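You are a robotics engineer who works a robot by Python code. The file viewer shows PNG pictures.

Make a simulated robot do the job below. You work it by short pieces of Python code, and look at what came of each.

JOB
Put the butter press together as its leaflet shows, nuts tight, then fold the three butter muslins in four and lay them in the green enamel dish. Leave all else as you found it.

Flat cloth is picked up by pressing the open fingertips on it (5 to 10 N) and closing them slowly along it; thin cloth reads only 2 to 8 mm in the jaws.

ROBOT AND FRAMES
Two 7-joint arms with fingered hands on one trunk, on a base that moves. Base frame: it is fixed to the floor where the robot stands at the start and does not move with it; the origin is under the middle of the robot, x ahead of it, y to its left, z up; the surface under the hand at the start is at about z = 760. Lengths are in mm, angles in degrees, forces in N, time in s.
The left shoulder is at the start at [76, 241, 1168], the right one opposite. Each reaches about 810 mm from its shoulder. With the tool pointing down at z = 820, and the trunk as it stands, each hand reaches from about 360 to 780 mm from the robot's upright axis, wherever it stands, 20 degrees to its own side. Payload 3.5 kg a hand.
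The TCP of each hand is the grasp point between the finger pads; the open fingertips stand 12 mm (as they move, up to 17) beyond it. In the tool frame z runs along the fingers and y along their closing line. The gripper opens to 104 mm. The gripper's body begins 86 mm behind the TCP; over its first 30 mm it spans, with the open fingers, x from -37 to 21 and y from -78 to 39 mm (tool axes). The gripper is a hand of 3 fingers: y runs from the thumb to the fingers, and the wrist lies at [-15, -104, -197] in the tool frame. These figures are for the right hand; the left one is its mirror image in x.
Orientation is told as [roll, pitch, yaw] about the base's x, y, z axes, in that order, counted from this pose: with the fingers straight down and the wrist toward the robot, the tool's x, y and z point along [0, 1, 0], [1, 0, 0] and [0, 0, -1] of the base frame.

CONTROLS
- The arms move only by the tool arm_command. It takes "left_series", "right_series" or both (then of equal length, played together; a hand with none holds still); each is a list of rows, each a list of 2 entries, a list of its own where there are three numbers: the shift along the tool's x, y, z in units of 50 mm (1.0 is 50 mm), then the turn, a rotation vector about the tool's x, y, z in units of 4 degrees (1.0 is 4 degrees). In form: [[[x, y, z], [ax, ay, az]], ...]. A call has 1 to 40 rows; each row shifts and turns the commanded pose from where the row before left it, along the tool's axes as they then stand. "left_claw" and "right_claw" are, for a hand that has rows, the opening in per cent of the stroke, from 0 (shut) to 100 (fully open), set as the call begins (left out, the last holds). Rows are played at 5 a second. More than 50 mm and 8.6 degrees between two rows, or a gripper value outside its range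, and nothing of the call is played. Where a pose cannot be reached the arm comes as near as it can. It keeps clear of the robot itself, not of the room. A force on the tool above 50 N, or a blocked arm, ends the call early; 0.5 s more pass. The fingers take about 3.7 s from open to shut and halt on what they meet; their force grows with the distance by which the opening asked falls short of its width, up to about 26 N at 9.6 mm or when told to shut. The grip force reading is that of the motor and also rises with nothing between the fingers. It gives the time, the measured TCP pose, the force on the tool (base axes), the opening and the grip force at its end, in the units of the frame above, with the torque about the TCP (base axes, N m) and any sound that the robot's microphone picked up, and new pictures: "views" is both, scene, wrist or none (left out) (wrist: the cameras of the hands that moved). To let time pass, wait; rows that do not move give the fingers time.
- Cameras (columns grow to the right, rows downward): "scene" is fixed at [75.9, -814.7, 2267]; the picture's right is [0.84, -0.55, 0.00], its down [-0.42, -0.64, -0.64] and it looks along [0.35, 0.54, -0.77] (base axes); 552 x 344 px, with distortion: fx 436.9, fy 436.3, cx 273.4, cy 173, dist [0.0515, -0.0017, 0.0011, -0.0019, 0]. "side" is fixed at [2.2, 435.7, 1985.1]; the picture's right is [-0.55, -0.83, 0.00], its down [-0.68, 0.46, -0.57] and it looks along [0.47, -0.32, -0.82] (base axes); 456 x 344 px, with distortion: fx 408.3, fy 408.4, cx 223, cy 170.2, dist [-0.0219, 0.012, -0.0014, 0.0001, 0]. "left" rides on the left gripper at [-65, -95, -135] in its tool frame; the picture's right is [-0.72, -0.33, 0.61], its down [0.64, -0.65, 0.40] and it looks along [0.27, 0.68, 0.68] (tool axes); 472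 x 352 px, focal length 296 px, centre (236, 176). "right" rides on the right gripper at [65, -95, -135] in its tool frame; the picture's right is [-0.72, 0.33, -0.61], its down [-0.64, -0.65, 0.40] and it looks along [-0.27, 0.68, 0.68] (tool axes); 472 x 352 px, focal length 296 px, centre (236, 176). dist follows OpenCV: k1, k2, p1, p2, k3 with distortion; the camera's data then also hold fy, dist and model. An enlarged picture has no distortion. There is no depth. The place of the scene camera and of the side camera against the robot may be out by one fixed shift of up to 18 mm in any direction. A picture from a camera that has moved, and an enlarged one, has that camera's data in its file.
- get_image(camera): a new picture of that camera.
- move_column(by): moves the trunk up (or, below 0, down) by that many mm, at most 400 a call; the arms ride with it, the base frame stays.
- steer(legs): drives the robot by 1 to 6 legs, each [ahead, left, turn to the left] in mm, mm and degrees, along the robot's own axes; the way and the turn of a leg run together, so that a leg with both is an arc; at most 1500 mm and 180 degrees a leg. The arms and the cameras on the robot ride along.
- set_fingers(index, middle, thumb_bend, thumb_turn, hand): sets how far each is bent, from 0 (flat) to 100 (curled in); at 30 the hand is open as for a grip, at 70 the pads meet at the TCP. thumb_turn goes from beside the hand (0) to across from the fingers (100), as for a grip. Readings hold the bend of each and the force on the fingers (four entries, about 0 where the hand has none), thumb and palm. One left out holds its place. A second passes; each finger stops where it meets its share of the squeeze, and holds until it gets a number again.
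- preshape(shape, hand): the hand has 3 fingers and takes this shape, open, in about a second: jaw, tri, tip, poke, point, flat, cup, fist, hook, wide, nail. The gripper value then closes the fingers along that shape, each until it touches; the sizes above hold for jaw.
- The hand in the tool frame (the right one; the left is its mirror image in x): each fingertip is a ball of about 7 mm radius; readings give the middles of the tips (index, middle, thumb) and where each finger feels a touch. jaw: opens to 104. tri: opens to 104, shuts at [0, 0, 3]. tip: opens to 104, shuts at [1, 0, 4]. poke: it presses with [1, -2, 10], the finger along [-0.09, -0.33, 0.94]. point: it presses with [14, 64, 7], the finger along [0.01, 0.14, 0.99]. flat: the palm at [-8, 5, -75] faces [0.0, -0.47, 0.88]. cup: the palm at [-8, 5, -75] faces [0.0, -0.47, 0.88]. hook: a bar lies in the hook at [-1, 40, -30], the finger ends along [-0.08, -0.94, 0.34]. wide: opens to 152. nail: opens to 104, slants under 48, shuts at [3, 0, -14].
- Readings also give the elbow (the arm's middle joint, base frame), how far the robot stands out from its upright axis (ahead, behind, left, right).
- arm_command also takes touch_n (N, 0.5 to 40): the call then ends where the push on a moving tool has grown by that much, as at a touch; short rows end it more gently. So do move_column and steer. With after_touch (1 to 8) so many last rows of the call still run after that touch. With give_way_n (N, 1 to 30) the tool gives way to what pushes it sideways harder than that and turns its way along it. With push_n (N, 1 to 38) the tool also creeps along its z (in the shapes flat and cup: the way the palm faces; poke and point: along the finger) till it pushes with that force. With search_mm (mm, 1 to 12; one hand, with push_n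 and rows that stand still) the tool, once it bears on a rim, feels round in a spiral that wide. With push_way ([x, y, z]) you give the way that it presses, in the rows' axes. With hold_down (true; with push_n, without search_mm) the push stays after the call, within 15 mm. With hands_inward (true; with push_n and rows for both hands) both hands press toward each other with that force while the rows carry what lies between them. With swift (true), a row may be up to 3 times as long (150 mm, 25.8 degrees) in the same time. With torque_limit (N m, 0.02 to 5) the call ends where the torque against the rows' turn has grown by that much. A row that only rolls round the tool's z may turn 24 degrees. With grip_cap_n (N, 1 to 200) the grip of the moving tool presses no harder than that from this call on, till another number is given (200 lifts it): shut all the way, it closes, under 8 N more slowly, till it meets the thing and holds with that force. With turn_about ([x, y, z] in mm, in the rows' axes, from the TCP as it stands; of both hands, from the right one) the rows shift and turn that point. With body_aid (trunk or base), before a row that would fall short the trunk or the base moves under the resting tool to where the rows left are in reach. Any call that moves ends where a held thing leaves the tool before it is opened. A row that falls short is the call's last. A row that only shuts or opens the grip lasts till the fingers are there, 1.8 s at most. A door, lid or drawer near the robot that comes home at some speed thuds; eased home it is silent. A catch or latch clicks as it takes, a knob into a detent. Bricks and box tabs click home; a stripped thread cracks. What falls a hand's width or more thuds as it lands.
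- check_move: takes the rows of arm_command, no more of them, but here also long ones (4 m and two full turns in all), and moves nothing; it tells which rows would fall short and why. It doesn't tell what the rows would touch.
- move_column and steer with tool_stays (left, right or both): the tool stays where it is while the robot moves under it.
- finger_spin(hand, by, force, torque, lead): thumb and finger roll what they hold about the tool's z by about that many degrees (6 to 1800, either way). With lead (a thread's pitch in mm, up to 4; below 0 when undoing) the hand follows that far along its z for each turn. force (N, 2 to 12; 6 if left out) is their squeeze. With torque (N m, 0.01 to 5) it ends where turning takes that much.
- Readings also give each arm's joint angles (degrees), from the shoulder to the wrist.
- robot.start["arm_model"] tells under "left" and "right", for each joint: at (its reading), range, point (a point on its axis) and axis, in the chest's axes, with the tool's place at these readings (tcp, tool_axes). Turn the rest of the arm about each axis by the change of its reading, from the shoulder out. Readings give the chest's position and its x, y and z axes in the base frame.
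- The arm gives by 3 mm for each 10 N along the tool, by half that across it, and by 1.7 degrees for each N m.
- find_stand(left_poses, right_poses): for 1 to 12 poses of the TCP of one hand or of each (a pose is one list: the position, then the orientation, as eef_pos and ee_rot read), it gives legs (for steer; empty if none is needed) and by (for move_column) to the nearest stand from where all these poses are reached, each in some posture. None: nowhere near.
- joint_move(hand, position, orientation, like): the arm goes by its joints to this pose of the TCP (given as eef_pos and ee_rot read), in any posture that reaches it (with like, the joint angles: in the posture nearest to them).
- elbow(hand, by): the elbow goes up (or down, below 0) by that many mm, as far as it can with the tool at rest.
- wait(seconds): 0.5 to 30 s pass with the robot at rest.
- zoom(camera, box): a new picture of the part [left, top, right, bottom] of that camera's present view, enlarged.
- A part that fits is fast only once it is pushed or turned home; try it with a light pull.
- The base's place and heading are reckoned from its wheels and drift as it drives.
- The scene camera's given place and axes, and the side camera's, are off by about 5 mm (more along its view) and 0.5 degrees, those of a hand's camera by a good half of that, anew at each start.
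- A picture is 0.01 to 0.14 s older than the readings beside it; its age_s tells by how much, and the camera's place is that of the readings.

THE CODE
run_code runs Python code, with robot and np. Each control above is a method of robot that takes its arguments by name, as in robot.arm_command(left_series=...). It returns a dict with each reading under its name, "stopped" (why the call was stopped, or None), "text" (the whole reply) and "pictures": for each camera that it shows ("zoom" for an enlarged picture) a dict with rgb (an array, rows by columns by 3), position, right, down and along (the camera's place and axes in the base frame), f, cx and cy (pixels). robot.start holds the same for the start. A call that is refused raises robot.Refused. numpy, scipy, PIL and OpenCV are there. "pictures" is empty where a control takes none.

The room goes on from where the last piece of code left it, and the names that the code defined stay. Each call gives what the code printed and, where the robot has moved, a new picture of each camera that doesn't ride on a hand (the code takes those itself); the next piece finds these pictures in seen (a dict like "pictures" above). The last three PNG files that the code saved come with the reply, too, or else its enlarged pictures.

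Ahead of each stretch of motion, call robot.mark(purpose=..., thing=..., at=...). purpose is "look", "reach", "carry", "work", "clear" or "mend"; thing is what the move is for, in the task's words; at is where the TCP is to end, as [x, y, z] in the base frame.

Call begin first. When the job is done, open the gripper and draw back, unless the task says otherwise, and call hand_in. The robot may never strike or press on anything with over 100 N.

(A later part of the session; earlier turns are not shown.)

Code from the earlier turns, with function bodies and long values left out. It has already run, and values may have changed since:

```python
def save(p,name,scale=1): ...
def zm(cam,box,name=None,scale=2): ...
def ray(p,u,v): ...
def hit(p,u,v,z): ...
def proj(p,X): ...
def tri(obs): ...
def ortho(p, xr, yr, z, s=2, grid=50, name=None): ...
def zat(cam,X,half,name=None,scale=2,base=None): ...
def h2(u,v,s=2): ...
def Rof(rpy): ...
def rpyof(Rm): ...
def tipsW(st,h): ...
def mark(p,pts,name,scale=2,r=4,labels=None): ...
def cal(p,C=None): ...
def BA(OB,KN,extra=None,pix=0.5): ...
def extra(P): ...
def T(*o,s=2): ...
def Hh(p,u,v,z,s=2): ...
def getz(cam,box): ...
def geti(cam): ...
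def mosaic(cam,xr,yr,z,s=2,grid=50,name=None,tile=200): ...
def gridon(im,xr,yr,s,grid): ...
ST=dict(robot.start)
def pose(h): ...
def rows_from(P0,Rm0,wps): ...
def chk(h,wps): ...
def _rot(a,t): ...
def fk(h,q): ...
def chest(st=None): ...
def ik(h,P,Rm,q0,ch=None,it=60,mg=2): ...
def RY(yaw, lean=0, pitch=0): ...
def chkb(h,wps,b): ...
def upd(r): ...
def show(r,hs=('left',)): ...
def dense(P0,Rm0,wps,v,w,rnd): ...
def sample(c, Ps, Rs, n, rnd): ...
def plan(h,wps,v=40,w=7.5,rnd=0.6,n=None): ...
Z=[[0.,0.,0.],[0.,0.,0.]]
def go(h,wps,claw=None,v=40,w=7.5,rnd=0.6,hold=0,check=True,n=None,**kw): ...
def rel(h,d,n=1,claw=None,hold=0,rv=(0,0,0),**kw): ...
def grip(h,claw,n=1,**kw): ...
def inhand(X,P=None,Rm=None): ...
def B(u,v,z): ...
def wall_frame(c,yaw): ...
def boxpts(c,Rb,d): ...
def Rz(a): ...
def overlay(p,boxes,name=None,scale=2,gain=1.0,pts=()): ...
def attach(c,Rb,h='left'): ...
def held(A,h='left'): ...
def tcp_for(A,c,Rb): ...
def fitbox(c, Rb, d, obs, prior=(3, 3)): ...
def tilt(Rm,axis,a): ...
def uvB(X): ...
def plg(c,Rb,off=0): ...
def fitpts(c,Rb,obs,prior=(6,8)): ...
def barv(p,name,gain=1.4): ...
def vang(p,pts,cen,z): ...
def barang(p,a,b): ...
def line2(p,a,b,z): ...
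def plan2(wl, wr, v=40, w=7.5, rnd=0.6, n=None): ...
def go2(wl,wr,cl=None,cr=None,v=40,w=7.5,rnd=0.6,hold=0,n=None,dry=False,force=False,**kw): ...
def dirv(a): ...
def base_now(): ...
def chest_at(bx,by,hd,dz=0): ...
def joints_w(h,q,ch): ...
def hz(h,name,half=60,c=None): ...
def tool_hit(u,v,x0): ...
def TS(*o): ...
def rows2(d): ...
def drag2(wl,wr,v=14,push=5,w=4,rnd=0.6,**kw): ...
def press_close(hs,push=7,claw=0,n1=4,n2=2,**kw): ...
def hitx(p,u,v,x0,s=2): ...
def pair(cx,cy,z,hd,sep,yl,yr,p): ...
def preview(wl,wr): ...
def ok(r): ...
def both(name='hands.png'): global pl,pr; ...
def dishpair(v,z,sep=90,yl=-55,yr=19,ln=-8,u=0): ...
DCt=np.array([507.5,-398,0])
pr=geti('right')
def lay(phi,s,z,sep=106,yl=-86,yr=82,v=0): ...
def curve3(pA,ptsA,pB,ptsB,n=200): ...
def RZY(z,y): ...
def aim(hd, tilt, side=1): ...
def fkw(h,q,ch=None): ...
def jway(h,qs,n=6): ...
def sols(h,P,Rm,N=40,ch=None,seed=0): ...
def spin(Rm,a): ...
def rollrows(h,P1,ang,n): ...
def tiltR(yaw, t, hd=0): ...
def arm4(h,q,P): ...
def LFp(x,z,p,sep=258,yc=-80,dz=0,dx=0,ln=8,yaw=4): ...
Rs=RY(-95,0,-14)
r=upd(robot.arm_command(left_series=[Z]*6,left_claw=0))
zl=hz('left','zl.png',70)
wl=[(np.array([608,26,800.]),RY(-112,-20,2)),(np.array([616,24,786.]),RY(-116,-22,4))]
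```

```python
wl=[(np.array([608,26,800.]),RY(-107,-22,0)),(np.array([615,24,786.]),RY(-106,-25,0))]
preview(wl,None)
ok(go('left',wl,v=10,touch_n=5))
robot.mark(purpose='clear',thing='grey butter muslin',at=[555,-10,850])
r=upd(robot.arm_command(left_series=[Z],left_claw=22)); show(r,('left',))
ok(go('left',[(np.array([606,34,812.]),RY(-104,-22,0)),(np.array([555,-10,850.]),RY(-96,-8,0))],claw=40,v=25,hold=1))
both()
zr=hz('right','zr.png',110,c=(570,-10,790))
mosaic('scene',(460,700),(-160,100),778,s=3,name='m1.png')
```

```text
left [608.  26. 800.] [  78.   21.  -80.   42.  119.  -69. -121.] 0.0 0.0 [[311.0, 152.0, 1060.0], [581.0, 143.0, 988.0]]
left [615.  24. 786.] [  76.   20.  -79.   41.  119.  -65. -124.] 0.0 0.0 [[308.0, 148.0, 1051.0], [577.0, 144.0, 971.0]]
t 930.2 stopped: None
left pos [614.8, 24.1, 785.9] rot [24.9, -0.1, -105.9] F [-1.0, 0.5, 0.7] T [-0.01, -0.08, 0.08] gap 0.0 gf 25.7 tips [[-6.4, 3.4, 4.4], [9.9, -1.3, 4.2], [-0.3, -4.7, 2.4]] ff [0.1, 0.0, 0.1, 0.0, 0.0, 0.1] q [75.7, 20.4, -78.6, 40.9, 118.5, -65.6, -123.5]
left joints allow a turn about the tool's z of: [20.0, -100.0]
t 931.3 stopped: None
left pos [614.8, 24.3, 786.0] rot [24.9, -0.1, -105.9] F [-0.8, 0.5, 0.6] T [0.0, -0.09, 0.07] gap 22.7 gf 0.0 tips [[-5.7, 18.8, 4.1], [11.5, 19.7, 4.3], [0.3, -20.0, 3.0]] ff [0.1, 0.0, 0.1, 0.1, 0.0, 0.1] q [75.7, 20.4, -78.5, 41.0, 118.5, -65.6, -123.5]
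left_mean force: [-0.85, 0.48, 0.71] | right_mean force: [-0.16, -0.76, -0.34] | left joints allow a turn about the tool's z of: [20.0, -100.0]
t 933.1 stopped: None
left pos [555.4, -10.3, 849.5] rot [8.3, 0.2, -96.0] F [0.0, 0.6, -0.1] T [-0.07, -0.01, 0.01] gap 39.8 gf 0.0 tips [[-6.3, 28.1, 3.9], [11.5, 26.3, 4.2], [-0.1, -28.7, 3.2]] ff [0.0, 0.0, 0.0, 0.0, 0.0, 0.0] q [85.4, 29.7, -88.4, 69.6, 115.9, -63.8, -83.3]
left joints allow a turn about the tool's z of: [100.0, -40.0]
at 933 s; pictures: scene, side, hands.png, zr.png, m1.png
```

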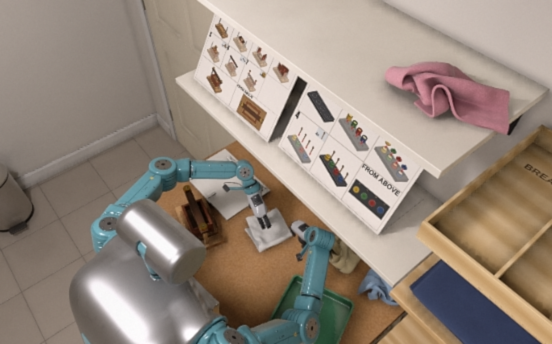

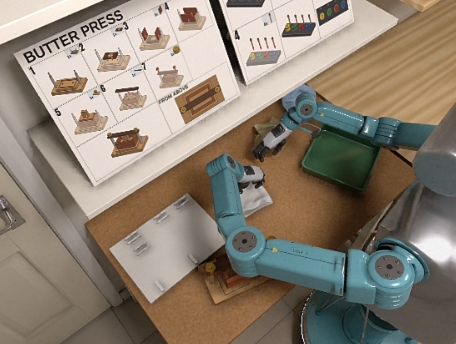

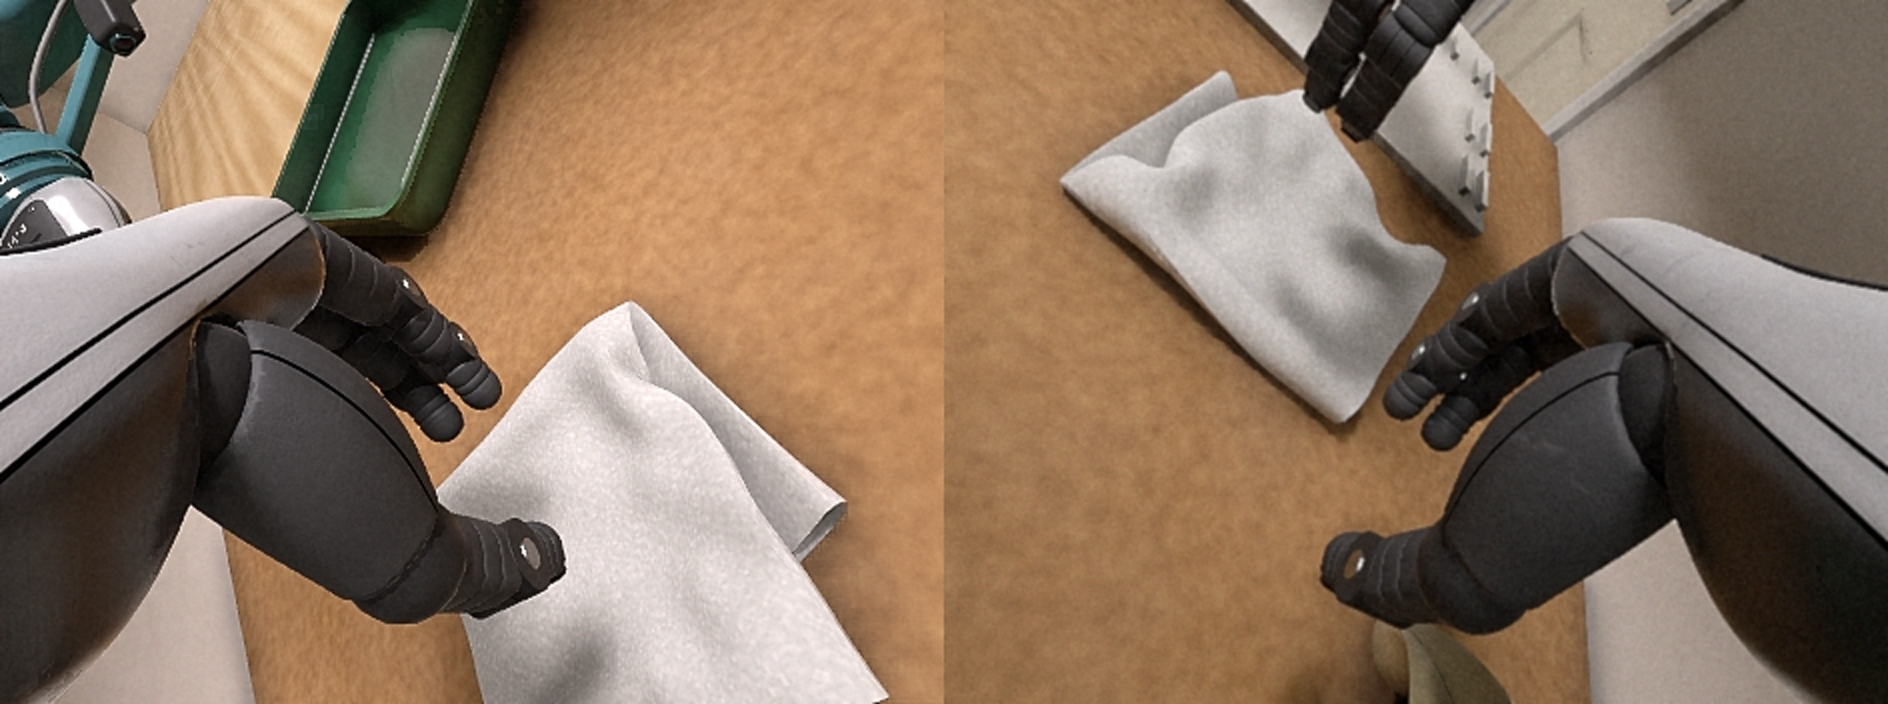

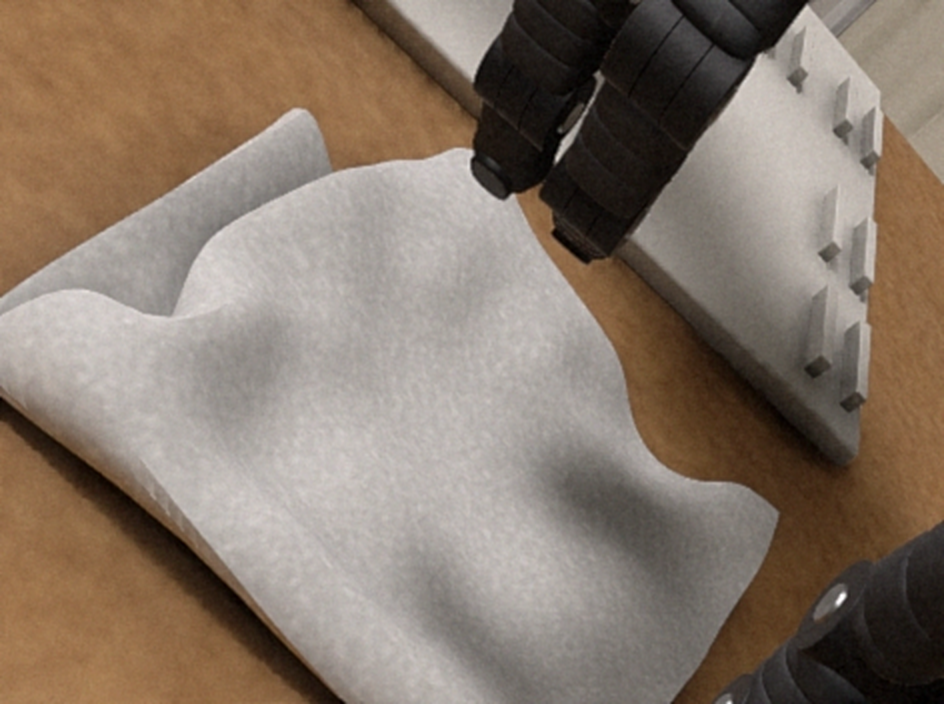

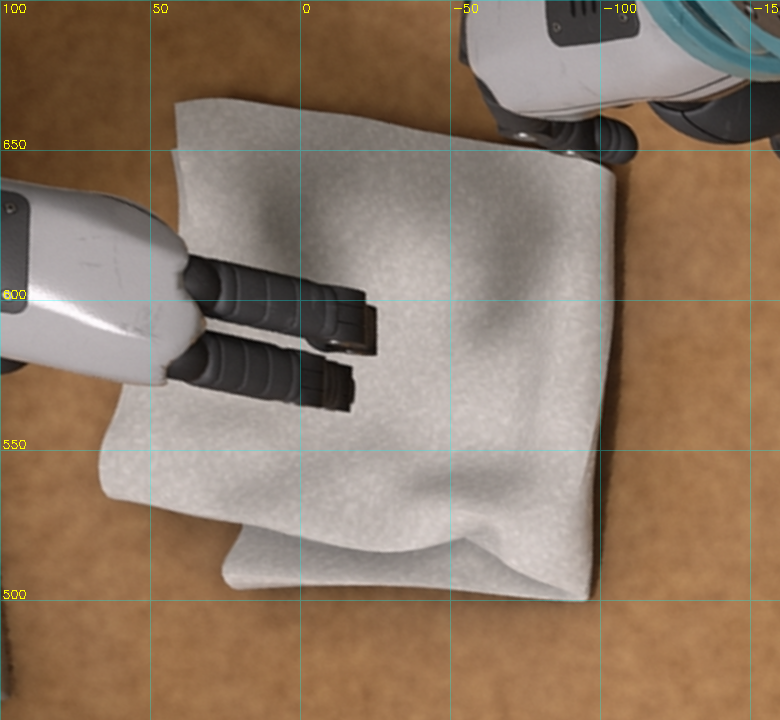

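```python
pickL=(np.array([530,-74,774.]),RY(-92,0,-2)); pickR=(np.array([620,-87,774.]),RY(86,0,6))
for hd in (13.5,8,4,0,-3):
  for dz in (0,-30):
    ch=chest_at(45.7,-246,hd,dz); out=[]
    for h,k,pk in (('left',0,pickL),('right',1,pickR)):
        q=ST[h+'_joint angles']
        for P_,R_ in (pk,lay(20,-110,850,sep=92)[k],lay(22,60,786,sep=92)[k]):
            q,e,er,el=ik(h,P_,R_,q,ch); out.append((h[0],round(e),round(q[3]),round(el[2])))
    print(hd,dz,out)
```

```text
13.5 0 [('l', 0, 66, 1063), ('l', 0, 101, 1123), ('l', 69, 60, 1049), ('r', 0, 50, 980), ('r', 0, 105, 956), ('r', 0, 82, 979)]
13.5 -30 [('l', 0, 70, 1049), ('l', 0, 103, 1120), ('l', 77, 61, 1041), ('r', 0, 55, 953), ('r', 0, 108, 934), ('r', 0, 86, 956)]
8 0 [('l', 0, 75, 1067), ('l', 0, 107, 1106), ('l', 44, 53, 1013), ('r', 0, 32, 1013), ('r', 0, 99, 956), ('r', 0, 76, 976)]
8 -30 [('l', 0, 78, 1053), ('l', 0, 109, 1104), ('l', 38, 56, 999), ('r', 0, 41, 980), ('r', 0, 101, 935), ('r', 0, 79, 952)]
4 0 [('l', 0, 80, 1071), ('l', 0, 111, 1095), ('l', 0, 56, 1055), ('r', 12, 4, 1070), ('r', 65, 4, 1100), ('r', 33, 4, 1073)]
4 -30 [('l', 0, 84, 1057), ('l', 0, 113, 1093), ('l', 0, 60, 1050), ('r', 0, 23, 1017), ('r', 0, 97, 938), ('r', 0, 74, 954)]
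0 0 [('l', 0, 85, 1076), ('l', 0, 115, 1085), ('l', 0, 63, 1053), ('r', 12, 12, 1057), ('r', 0, 89, 1111), ('r', 0, 64, 1077)]
0 -30 [('l', 0, 89, 1061), ('l', 0, 117, 1083), ('l', 0, 67, 1045), ('r', 7, 13, 1042), ('r', 0, 91, 1097), ('r', 0, 68, 1063)]
-3 0 [('l', 0, 89, 1081), ('l', 0, 118, 1078), ('l', 0, 67, 1048), ('r', 20, 18, 1055), ('r', 0, 85, 1113), ('r', 0, 59, 1077)]
-3 -30 [('l', 0, 93, 1065), ('l', 0, 120, 1076), ('l', 0, 71, 1041), ('r', 14, 18, 1040), ('r', 0, 87, 1099), ('r', 0, 63, 1062)]
at 933 s; pictures: none, as the robot has not moved
```

```python
print('nose',[Hh(pr,u-944,v,770).round(0).tolist() for u,v in [(1063,183),(1130,232),(1200,300),(1270,372),(1338,422)]])
RL=RY(-93,0,-2); RR=RY(87,0,6)
PL=np.array([533,-75,774.]); PR=np.array([622,-89,774.])
wl=[(PL+[4,8,45],RL),(PL+[0,0,16],RL)]; wr=[(PR+[3,-12,45],RR),(PR+[0,0,16],RR)]
robot.mark(purpose='reach',thing='grey butter muslin',at=PL.tolist())
ok(go2(wl,wr,cl=43,cr=31,v=25,hold=1))
for h in ('left','right'):
    P,Rm=pose(h); print(h,(P+np.array(ST[h+'_fingertips'])@Rm.T).round(1).tolist())
both()
```

```text
nose [[507.0, -87.0, 770.0], [533.0, -84.0, 770.0], [568.0, -89.0, 770.0], [607.0, -95.0, 770.0], [644.0, -93.0, 770.0]]
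t 934.9 stopped: None
left pos [532.0, -74.9, 791.0] rot [-0.1, 1.9, -93.3] F [-0.1, -0.2, 0.8] T [0.09, -0.03, -0.03] gap 43.9 gf 0.1 tips [[-5.0, 28.9, 4.0], [11.3, 29.0, 3.9], [0.2, -30.2, 2.5]] ff [0.0, 0.1, 0.0, 0.1, 0.0, 0.0] q [82.0, 20.1, -94.2, 66.0, 113.8, -59.6, -73.2]
right pos [622.3, -88.6, 789.5] rot [0.1, -6.1, 87.1] F [0.3, 0.7, 0.3] T [-0.1, 0.02, 0.04] gap 32.4 gf 0.0 tips [[6.1, 22.9, 4.6], [-10.6, 23.4, 3.9], [-0.4, -24.0, 3.1]] ff [0.0, 0.0, 0.1, 0.0, 0.0, 0.0] q [59.2, 1.2, -38.6, 51.0, -117.9, 63.8, 127.8]
left joints allow a turn about the tool's z of: [40.0, -30.0] | right joints allow a turn about the tool's z of: [40.0, -20.0]
elbows [317.0, 148.0, 1073.0] [414.0, -390.0, 985.0]
left [[525.3, -103.3, 786.1], [541.6, -104.4, 786.1], [533.9, -44.7, 789.5]]
right [[617.4, -65.1, 787.4], [634.1, -65.5, 788.1], [621.5, -112.1, 783.9]]
at 935 s; pictures: scene, side, hands.png
```

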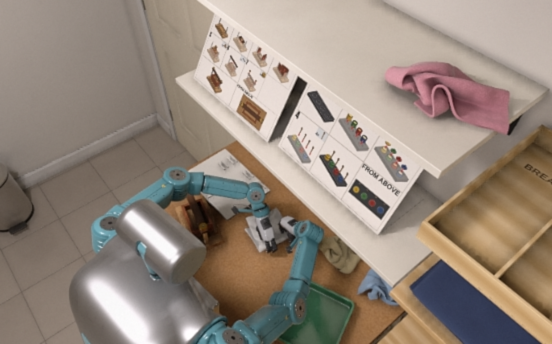

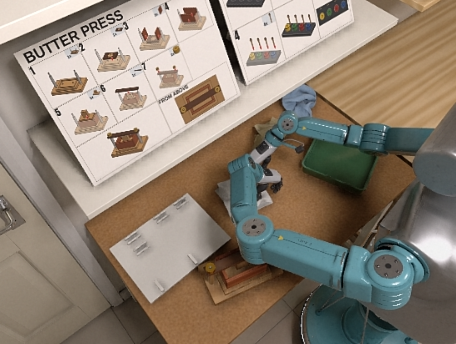

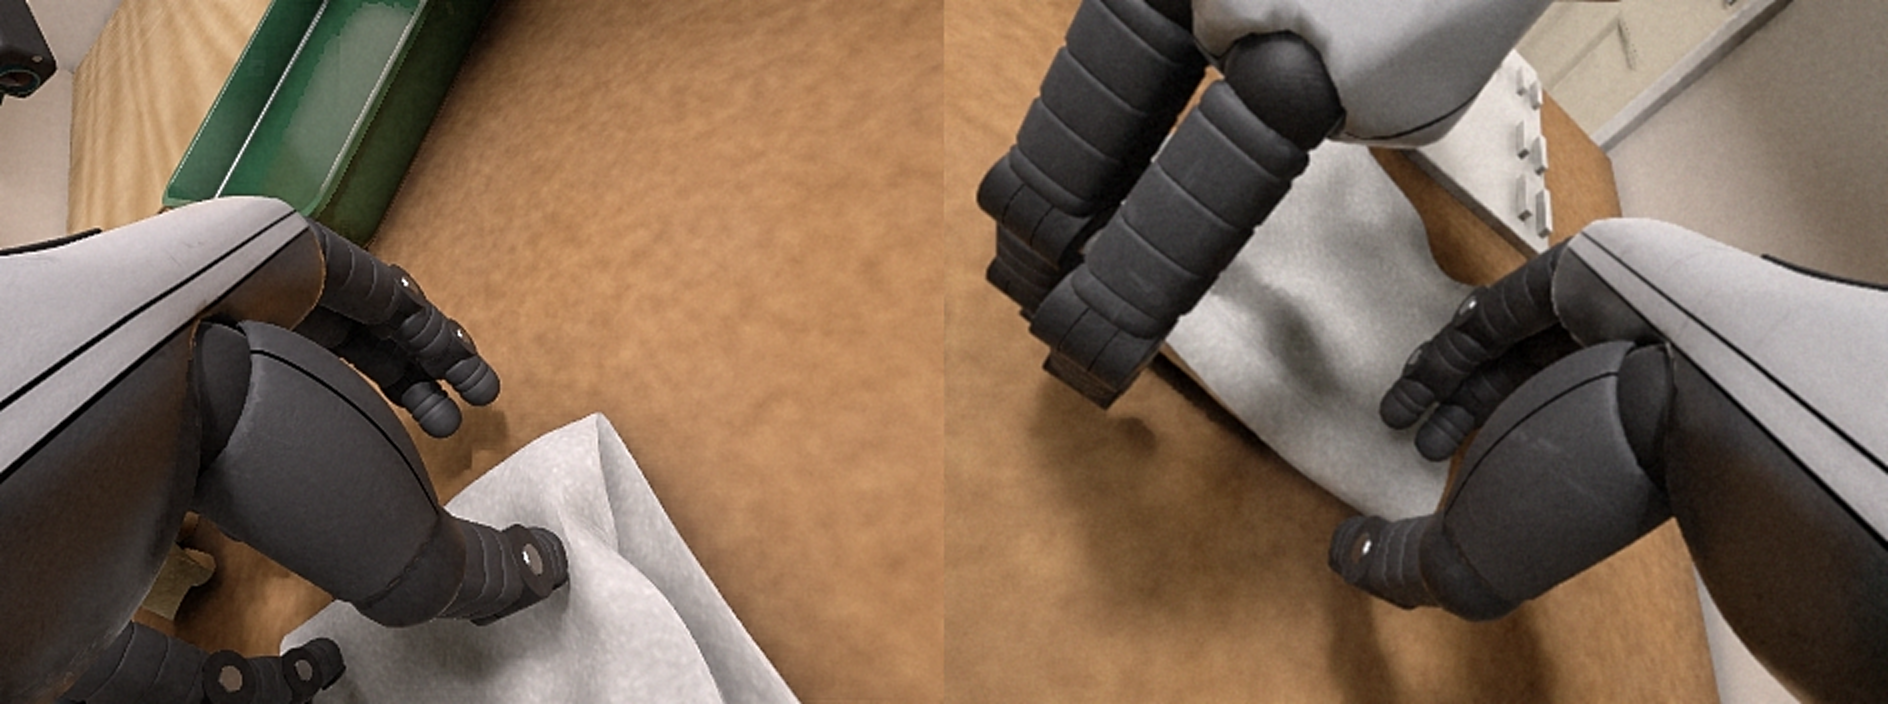

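```python
PL=np.array([533,-72,777.]); PR=np.array([622,-87,777.])
ok(go2([(PL,RL)],[(PR,RR)],v=10))
r=press_close(('left','right'),push=4,n1=5,n2=8)
both()
```

```text
t 936.0 stopped: None
left pos [533.5, -71.8, 777.0] rot [0.0, 1.9, -92.8] F [-0.5, -0.2, 0.4] T [0.09, -0.09, 0.01] gap 43.9 gf 0.1 tips [[-5.0, 28.9, 4.0], [11.3, 29.0, 3.9], [0.2, -30.2, 2.5]] ff [0.0, 0.0, 0.0, 0.1, 0.0, 0.0] q [80.3, 19.5, -93.9, 63.7, 113.5, -59.1, -74.8]
right pos [621.5, -87.4, 777.6] rot [0.1, -6.2, 87.1] F [-0.1, -0.2, 0.2] T [0.03, -0.02, 0.0] gap 32.4 gf 0.0 tips [[6.1, 22.9, 4.6], [-10.6, 23.4, 3.9], [-0.4, -24.0, 3.1]] ff [0.0, 0.0, 0.0, 0.0, 0.0, 0.0] q [58.9, 0.5, -38.7, 48.6, -117.6, 62.2, 125.9]
left joints allow a turn about the tool's z of: [40.0, -30.0] | right joints allow a turn about the tool's z of: [40.0, -10.0]
elbows [316.0, 145.0, 1064.0] [412.0, -387.0, 984.0]
t 937.6 stopped: None
left pos [533.5, -72.3, 772.3] rot [0.0, 1.7, -92.9] F [-1.5, -0.4, 4.5] T [0.0, 0.0, 0.01] gap 43.9 gf 0.0 tips [[-5.0, 28.9, 4.0], [11.3, 29.0, 3.9], [0.2, -30.2, 2.5]] ff [3.8, 0.0, 0.0, 0.1, 0.0, 0.0] q [79.6, 19.1, -93.6, 62.6, 113.5, -59.1, -75.8]
right pos [622.1, -86.9, 774.7] rot [0.0, -6.0, 87.1] F [0.6, -0.8, 3.1] T [-0.05, 0.04, 0.03] gap 33.5 gf 0.1 tips [[6.1, 22.9, 4.6], [-10.6, 23.4, 3.9], [-0.4, -24.0, 3.1]] ff [0.0, 0.0, 0.0, 0.0, 3.3, 0.0] q [59.2, 0.1, -38.7, 47.3, -117.5, 61.7, 125.1]
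left_mean force: [-0.43, -0.17, 1.82] | left_touch: [[-10.2, 31.4, 12.2], -, -] | right_mean force: [0.17, -0.51, 2.49] | right_touch: [-, -, [3.7, -27.4, 12.5]] | left joints allow a turn about the tool's z of: [40.0, -30.0] | right joints allow a turn about the tool's z of: [40.0, -10.0]
t 941.7 stopped: None
left pos [534.8, -73.6, 774.1] rot [0.3, 1.8, -92.8] F [2.6, -1.9, 4.4] T [-0.06, -0.04, 0.01] gap 0.0 gf 26.2 tips [[-5.7, 6.1, 4.6], [7.9, 6.4, 4.2], [1.1, -7.2, 3.5]] ff [0.0, 0.0, 0.1, 0.1, 0.1, 0.1] q [79.7, 19.0, -93.5, 62.7, 113.3, -59.0, -75.5]
right pos [621.7, -85.9, 774.4] rot [-0.1, -6.2, 87.1] F [-2.3, 0.0, 4.8] T [0.11, -0.08, -0.04] gap 0.0 gf 25.5 tips [[7.3, 2.4, 4.3], [-11.8, 1.7, 4.9], [-1.8, -7.8, 3.6]] ff [0.0, 0.0, 0.0, 0.0, 0.0, 0.0] q [59.1, 0.0, -38.8, 47.3, -117.4, 61.5, 125.1]
left_mean force: [2.39, -2.25, 3.95] | right_mean force: [-0.9, -0.06, 3.72] | left joints allow a turn about the tool's z of: [40.0, -30.0] | right joints allow a turn about the tool's z of: [40.0, -10.0]
at 942 s; pictures: scene, side, hands.png
```

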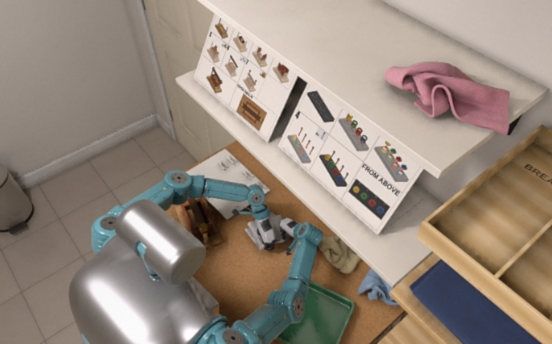

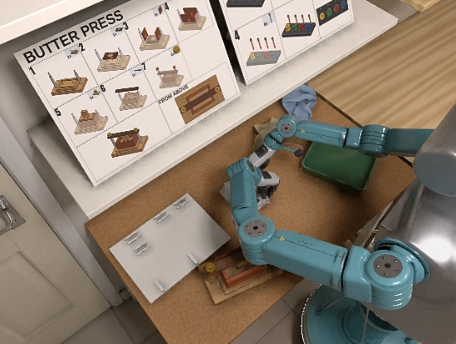

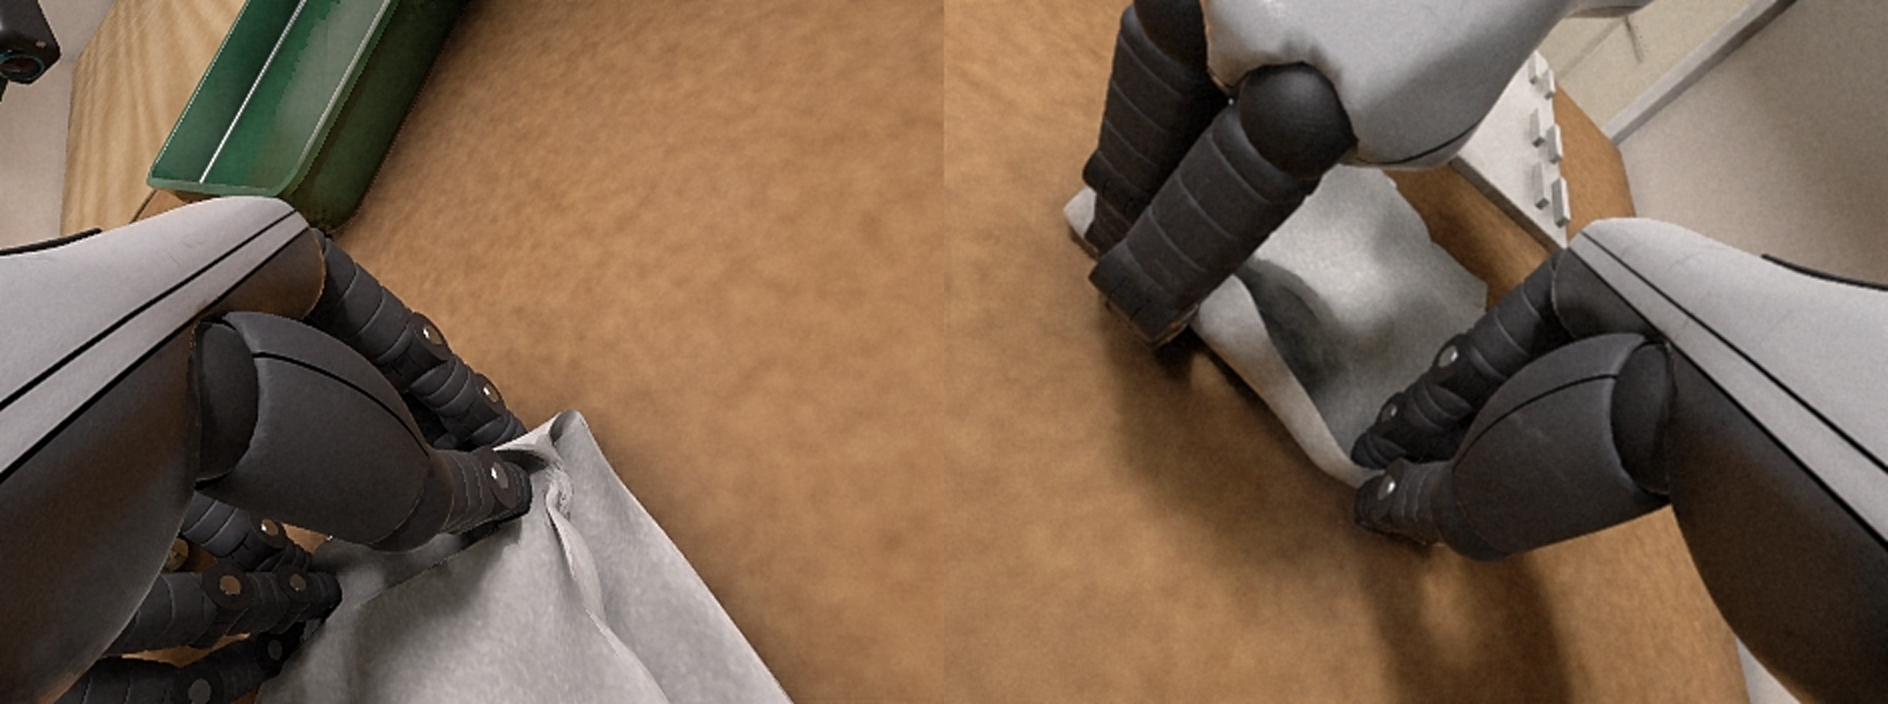

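```python
def pp(c,hd,sep=87,yl=-86,yr=92,pl_=-2,pr_=4):
    c=np.array(c,float); return (c-dirv(hd)*sep/2,RY(yl+hd,0,pl_)),(c+dirv(hd)*sep/2,RY(yr+hd,0,pr_))
def cs(phi,s,z,v=0): return DCt+dirv(phi-90)*s+dirv(phi)*v+[0,0,z]
print(DCt, cs(20,-110,862))
W=[pp((570,-100,800),-4),pp((537,-155,822),6),pp((497,-220,845),16),pp(cs(20,-110,862),20)]
preview([w[0] for w in W],[w[1] for w in W])
robot.mark(purpose='carry',thing='grey butter muslin',at=cs(22,60,786).round().tolist())
ok(go2([w[0] for w in W[:3]],[w[1] for w in W[:3]],v=22,hold=1))
both()
mosaic('side',(400,700),(-330,60),775,s=2.4,name='m1.png')
mosaic('scene',(400,700),(-330,60),775,s=2.4,name='m2.png')
```

```text
[ 507.5 -398.     0. ] [ 469.9 -294.6  862. ]
left [527. -97. 800.] [ 83.  20. -95.  71. 111. -56. -64.] 0.0 0.0 [[317.0, 149.0, 1078.0], [542.0, 0.0, 1001.0]]
left [ 494. -160.  822.] [  89.   20. -102.   89.   99.  -43.  -33.] 0.0 0.0 [[325.0, 149.0, 1103.0], [492.0, -61.0, 1023.0]]
left [ 455. -232.  845.] [  96.   12. -109.  101.   77.  -37.   10.] 0.0 0.0 [[346.0, 113.0, 1138.0], [436.0, -135.0, 1046.0]]
left [ 429. -310.  862.] [  97.   -0. -107.  100.   67.  -42.   32.] 0.0 0.0 [[363.0, 51.0, 1143.0], [403.0, -214.0, 1063.0]]
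right [ 613. -103.  800.] [  58.    4.  -40.   58. -119.   68.  132.] 0.1 0.0 [[414.0, -406.0, 980.0], [624.0, -222.0, 989.0]]
right [ 580. -150.  822.] [  54.   13.  -39.   74. -113.   78.  129.] 0.0 0.0 [[409.0, -453.0, 967.0], [612.0, -265.0, 1011.0]]
right [ 539. -208.  845.] [  50.   22.  -36.   89. -105.   87.  126.] 0.1 0.0 [[398.0, -505.0, 959.0], [590.0, -316.0, 1034.0]]
right [ 511. -280.  862.] [ 44.  33. -30. 101. -97.  92. 124.] 0.1 0.0 [[377.0, -566.0, 960.0], [569.0, -384.0, 1051.0]]
t 944.5 stopped: None
left pos [454.5, -230.1, 842.5] rot [-0.1, 2.4, -70.1] F [0.8, 0.8, 0.8] T [-0.01, -0.04, -0.01] gap 0.0 gf 25.8 tips [[-5.7, 6.1, 4.6], [7.9, 6.4, 4.2], [1.1, -7.2, 3.5]] ff [0.0, 0.0, 0.0, 0.1, 0.1, 0.1] q [93.5, 12.9, -105.9, 100.6, 75.9, -39.9, 8.7]
right pos [538.4, -208.5, 843.3] rot [0.1, -3.9, 107.8] F [-1.7, 0.4, 0.2] T [-0.07, -0.04, -0.03] gap 0.0 gf 26.1 tips [[7.1, 2.1, 4.1], [-11.8, 1.7, 4.9], [-1.8, -7.8, 3.6]] ff [0.0, 0.0, 0.1, 0.0, 0.0, 0.0] q [49.9, 22.4, -36.8, 89.2, -104.7, 86.1, 126.5]
left joints allow a turn about the tool's z of: [80.0, -140.0] | right joints allow a turn about the tool's z of: [60.0, -160.0]
elbows [344.0, 118.0, 1124.0] [399.0, -508.0, 960.0]
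at 945 s; pictures: scene, side, hands.png, m1.png, m2.png
```

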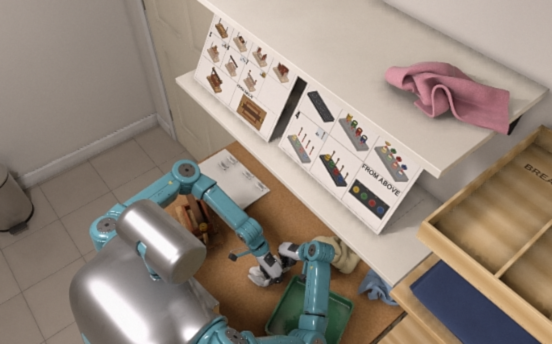

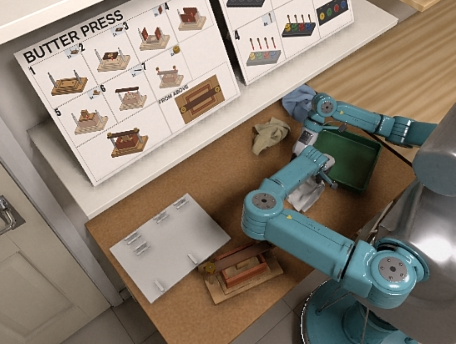

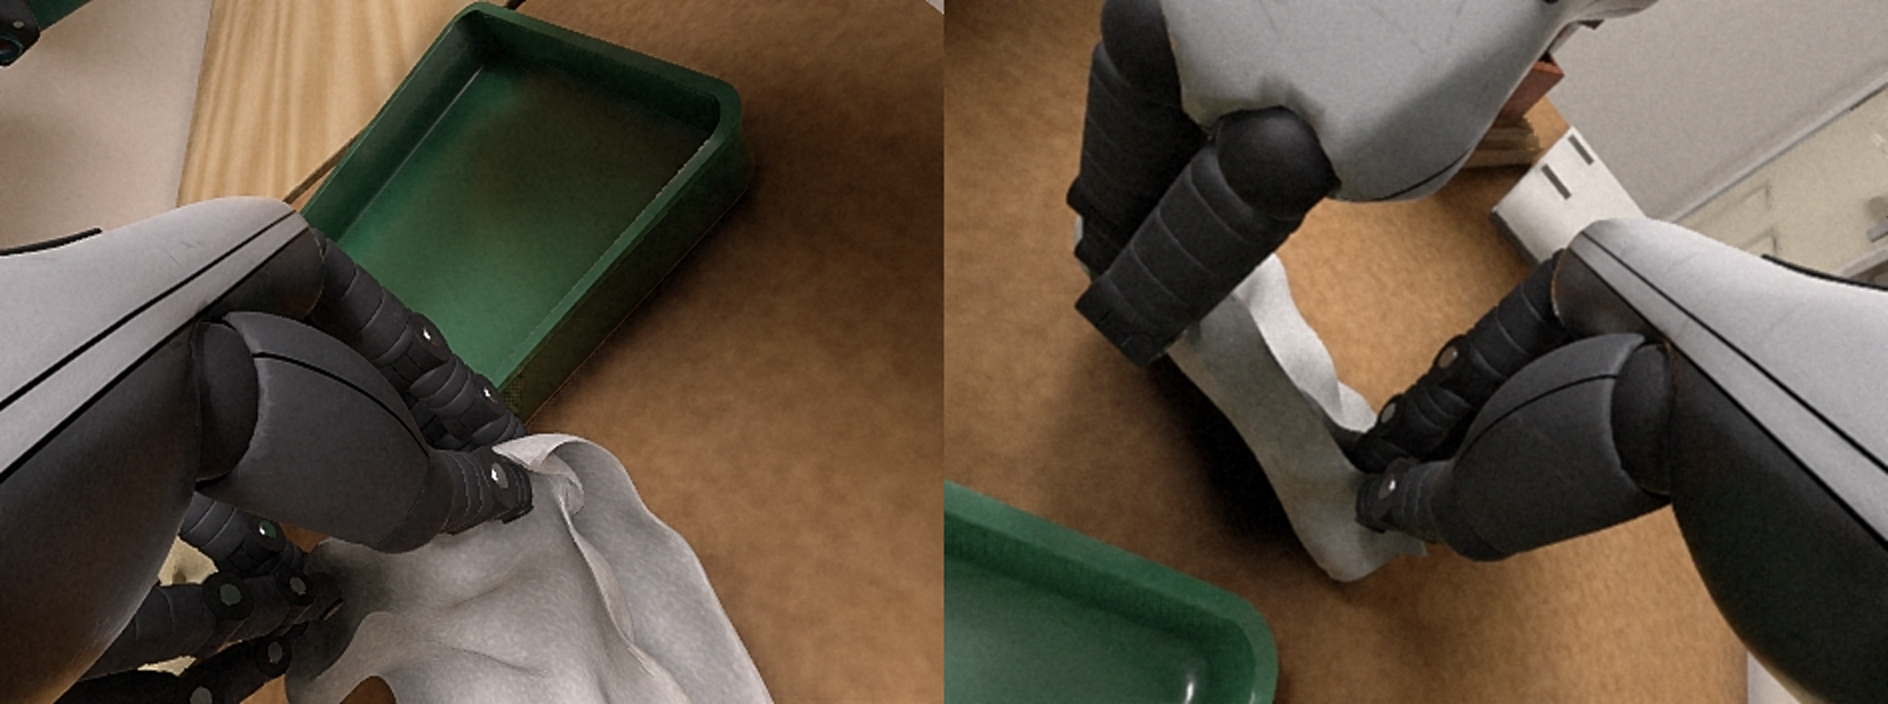

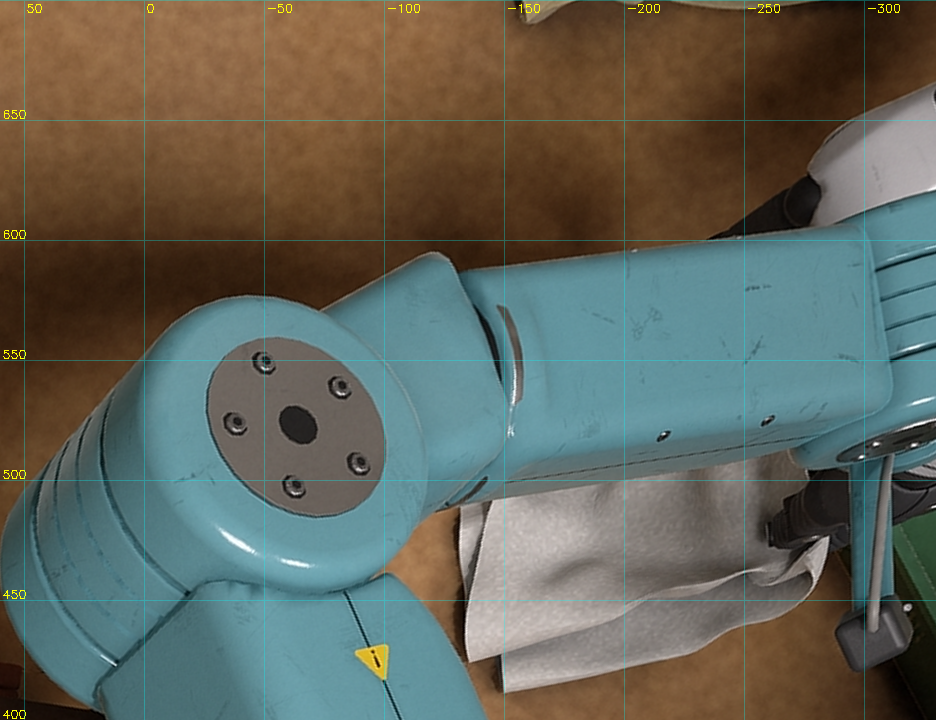

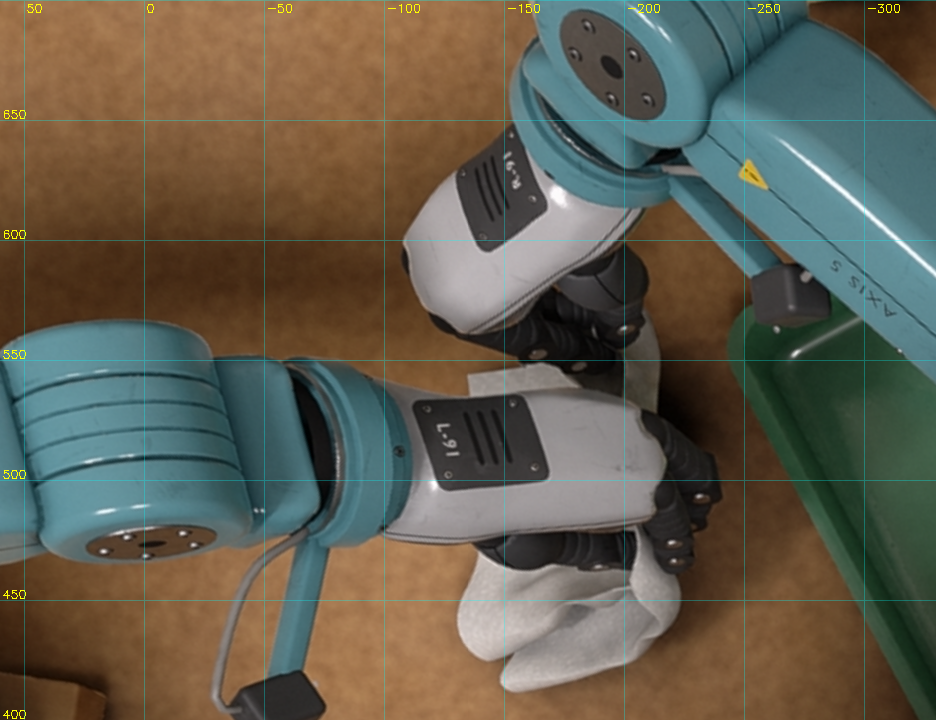

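```python
r=upd(robot.steer(legs=[[0,0,-16]],tool_stays='both')); show(r,('left','right')); print(base_now())
W=[pp(cs(20,-110,858),20),pp(cs(21,-30,842),21),pp(cs(22,15,820),22),pp(cs(22,45,802),22),pp(cs(22,62,786),22)]
preview([w[0] for w in W],[w[1] for w in W])
go2([w[0] for w in W],[w[1] for w in W],v=22,dry=True)
zl=hz('left','zl.png',110,c=(545,-190,810))
zs=zat('side',np.array([500,-190,790.]),36,'zs.png')
zc=zat('scene',np.array([500,-190,790.]),36,'zc.png')
```

```text
t 947.5 stopped: None
left pos [455.0, -231.3, 842.8] rot [-0.3, 2.3, -70.2] F [1.4, -0.8, 0.2] T [0.16, 0.01, -0.05] gap 0.0 gf 25.9 tips [[-5.7, 6.1, 4.6], [7.9, 6.4, 4.2], [1.1, -7.2, 3.5]] ff [0.0, 0.0, 0.0, 0.0, 0.0, 0.0] q [94.2, 34.4, -108.1, 117.6, 60.8, -41.2, 26.8]
right pos [538.9, -209.0, 843.7] rot [0.1, -3.7, 107.7] F [-1.2, 0.6, 0.3] T [-0.09, 0.0, -0.01] gap 0.0 gf 25.5 tips [[7.1, 2.1, 4.1], [-11.8, 1.7, 4.9], [-1.8, -7.8, 3.6]] ff [0.0, 0.1, 0.0, 0.0, 0.1, 0.0] q [62.0, 0.5, -47.1, 64.3, -105.7, 85.9, 115.3]

[  46.  -244.4   -2.5]
left [ 429. -310.  858.] [  92.   20. -103.  116.   52.  -52.   45.] 0.0 0.0 [[426.0, 58.0, 1118.0], [403.0, -214.0, 1059.0]]
left [ 456. -386.  842.] [  90.    6. -103.   98.   56.  -50.   42.] 0.0 0.0 [[431.0, -18.0, 1106.0], [429.0, -291.0, 1043.0]]
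left [ 473. -428.  820.] [  87.   -3. -103.   83.   57.  -47.   38.] 0.0 0.0 [[423.0, -64.0, 1091.0], [444.0, -334.0, 1021.0]]
left [ 484. -456.  802.] [  84.   -9. -104.   72.   60.  -44.   33.] 0.0 0.0 [[412.0, -96.0, 1080.0], [455.0, -362.0, 1003.0]]
left [ 490. -472.  786.] [  82.  -14. -104.   63.   63.  -41.   28.] 0.0 0.0 [[401.0, -117.0, 1070.0], [461.0, -378.0, 987.0]]
right [ 511. -280.  858.] [  58.   12.  -44.   80. -100.   93.  115.] 0.0 0.0 [[349.0, -541.0, 978.0], [569.0, -383.0, 1048.0]]
right [ 537. -354.  842.] [ 59.  18. -41.  73. -97.  96. 103.] 0.0 0.0 [[347.0, -573.0, 987.0], [597.0, -457.0, 1032.0]]
right [ 553. -396.  820.] [ 60.  20. -41.  63. -96.  97.  93.] 0.1 0.0 [[349.0, -581.0, 994.0], [615.0, -497.0, 1010.0]]
right [ 565. -423.  802.] [ 61.  20. -41.  55. -97.  97.  85.] 0.1 0.0 [[353.0, -582.0, 1001.0], [626.0, -525.0, 992.0]]
right [ 571. -439.  786.] [ 63.  19. -41.  48. -97.  97.  80.] 0.0 0.0 [[357.0, -578.0, 1005.0], [633.0, -541.0, 976.0]]
ok 15 rows
at 948 s; pictures: scene, side, zl.png, zs.png, zc.png
```

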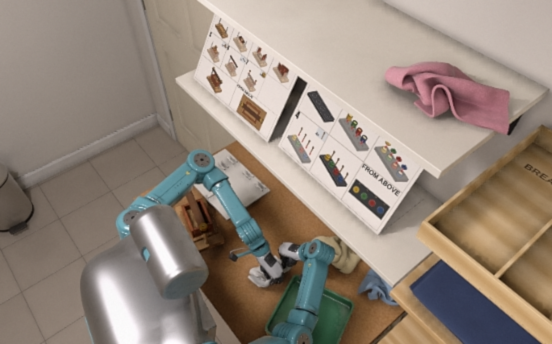

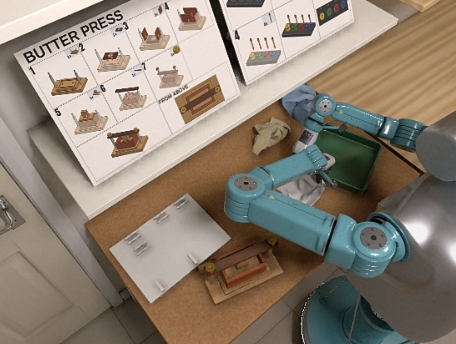

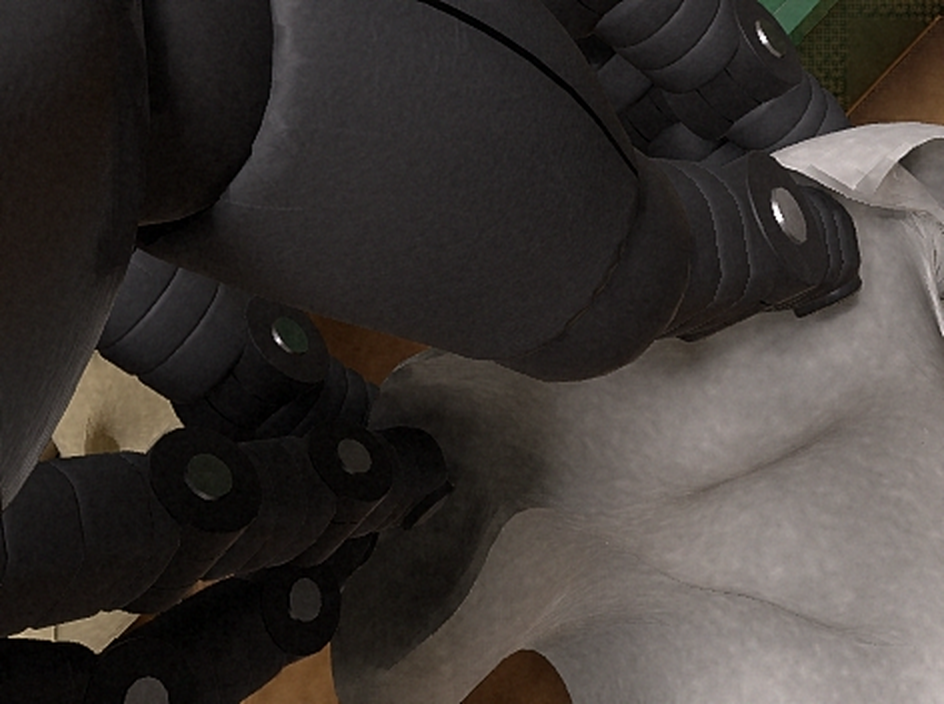

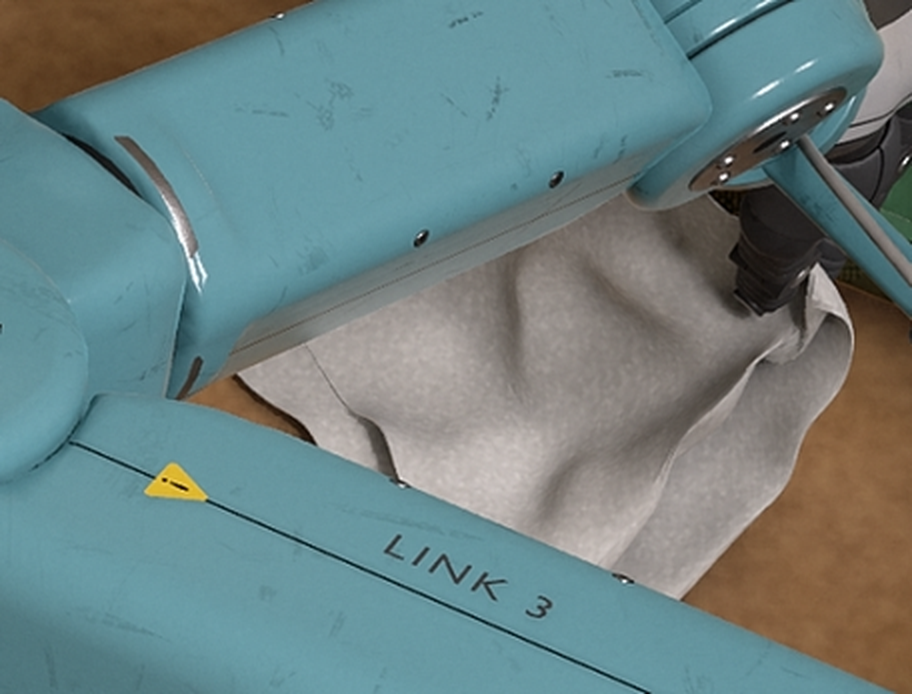

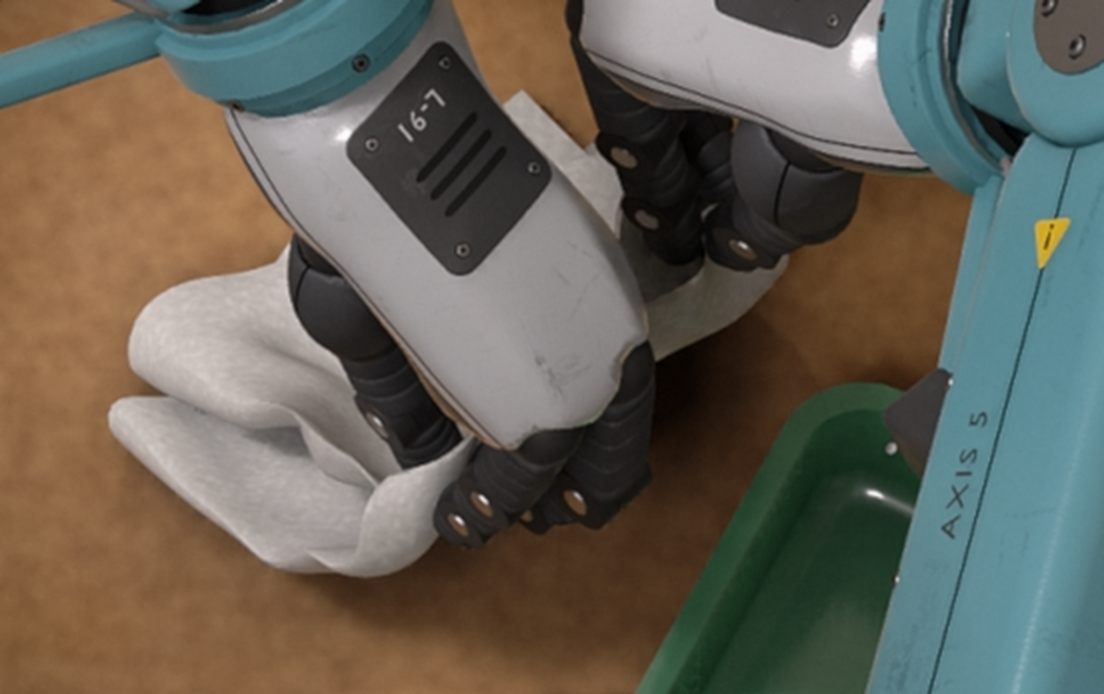

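```python
W=[pp(cs(20,-110,856),20),pp(cs(22,-30,838,4),22),pp(cs(24,20,818,6),24),pp(cs(24,50,800,6),24),pp(cs(24,66,784,6),24)]
ok(go2([w[0] for w in W],[w[1] for w in W],v=20,hold=1))
both()
mosaic('side',(340,680),(-580,-220),780,s=2.4,name='m1.png')
mosaic('scene',(340,680),(-580,-220),780,s=2.4,name='m2.png')
```

```text
t 951.4 stopped: None
left pos [500.2, -473.3, 784.0] rot [0.0, 2.0, -62.0] F [-0.1, 0.4, 0.6] T [0.0, -0.12, 0.04] gap 0.0 gf 25.8 tips [[-5.7, 6.1, 4.6], [7.9, 6.4, 4.2], [1.1, -7.2, 3.5]] ff [0.0, 0.1, 0.0, 0.1, 0.1, 0.0] q [74.7, -13.8, -93.4, 60.0, 54.9, -47.5, 22.6]
right pos [579.3, -438.4, 784.4] rot [0.1, -3.9, 115.7] F [-0.6, 0.4, 0.1] T [-0.05, 0.04, 0.02] gap 0.0 gf 25.9 tips [[7.1, 2.1, 4.1], [-11.8, 1.7, 4.9], [-1.8, -7.8, 3.6]] ff [0.1, 0.0, 0.0, 0.1, 0.0, 0.0] q [67.0, 17.0, -46.8, 39.7, -94.1, 95.7, 74.8]
left joints allow a turn about the tool's z of: [30.0, -40.0] | right joints allow a turn about the tool's z of: [80.0, -10.0]
elbows [389.0, -118.0, 1041.0] [370.0, -567.0, 1021.0]
at 951 s; pictures: scene, side, hands.png, m1.png, m2.png
```

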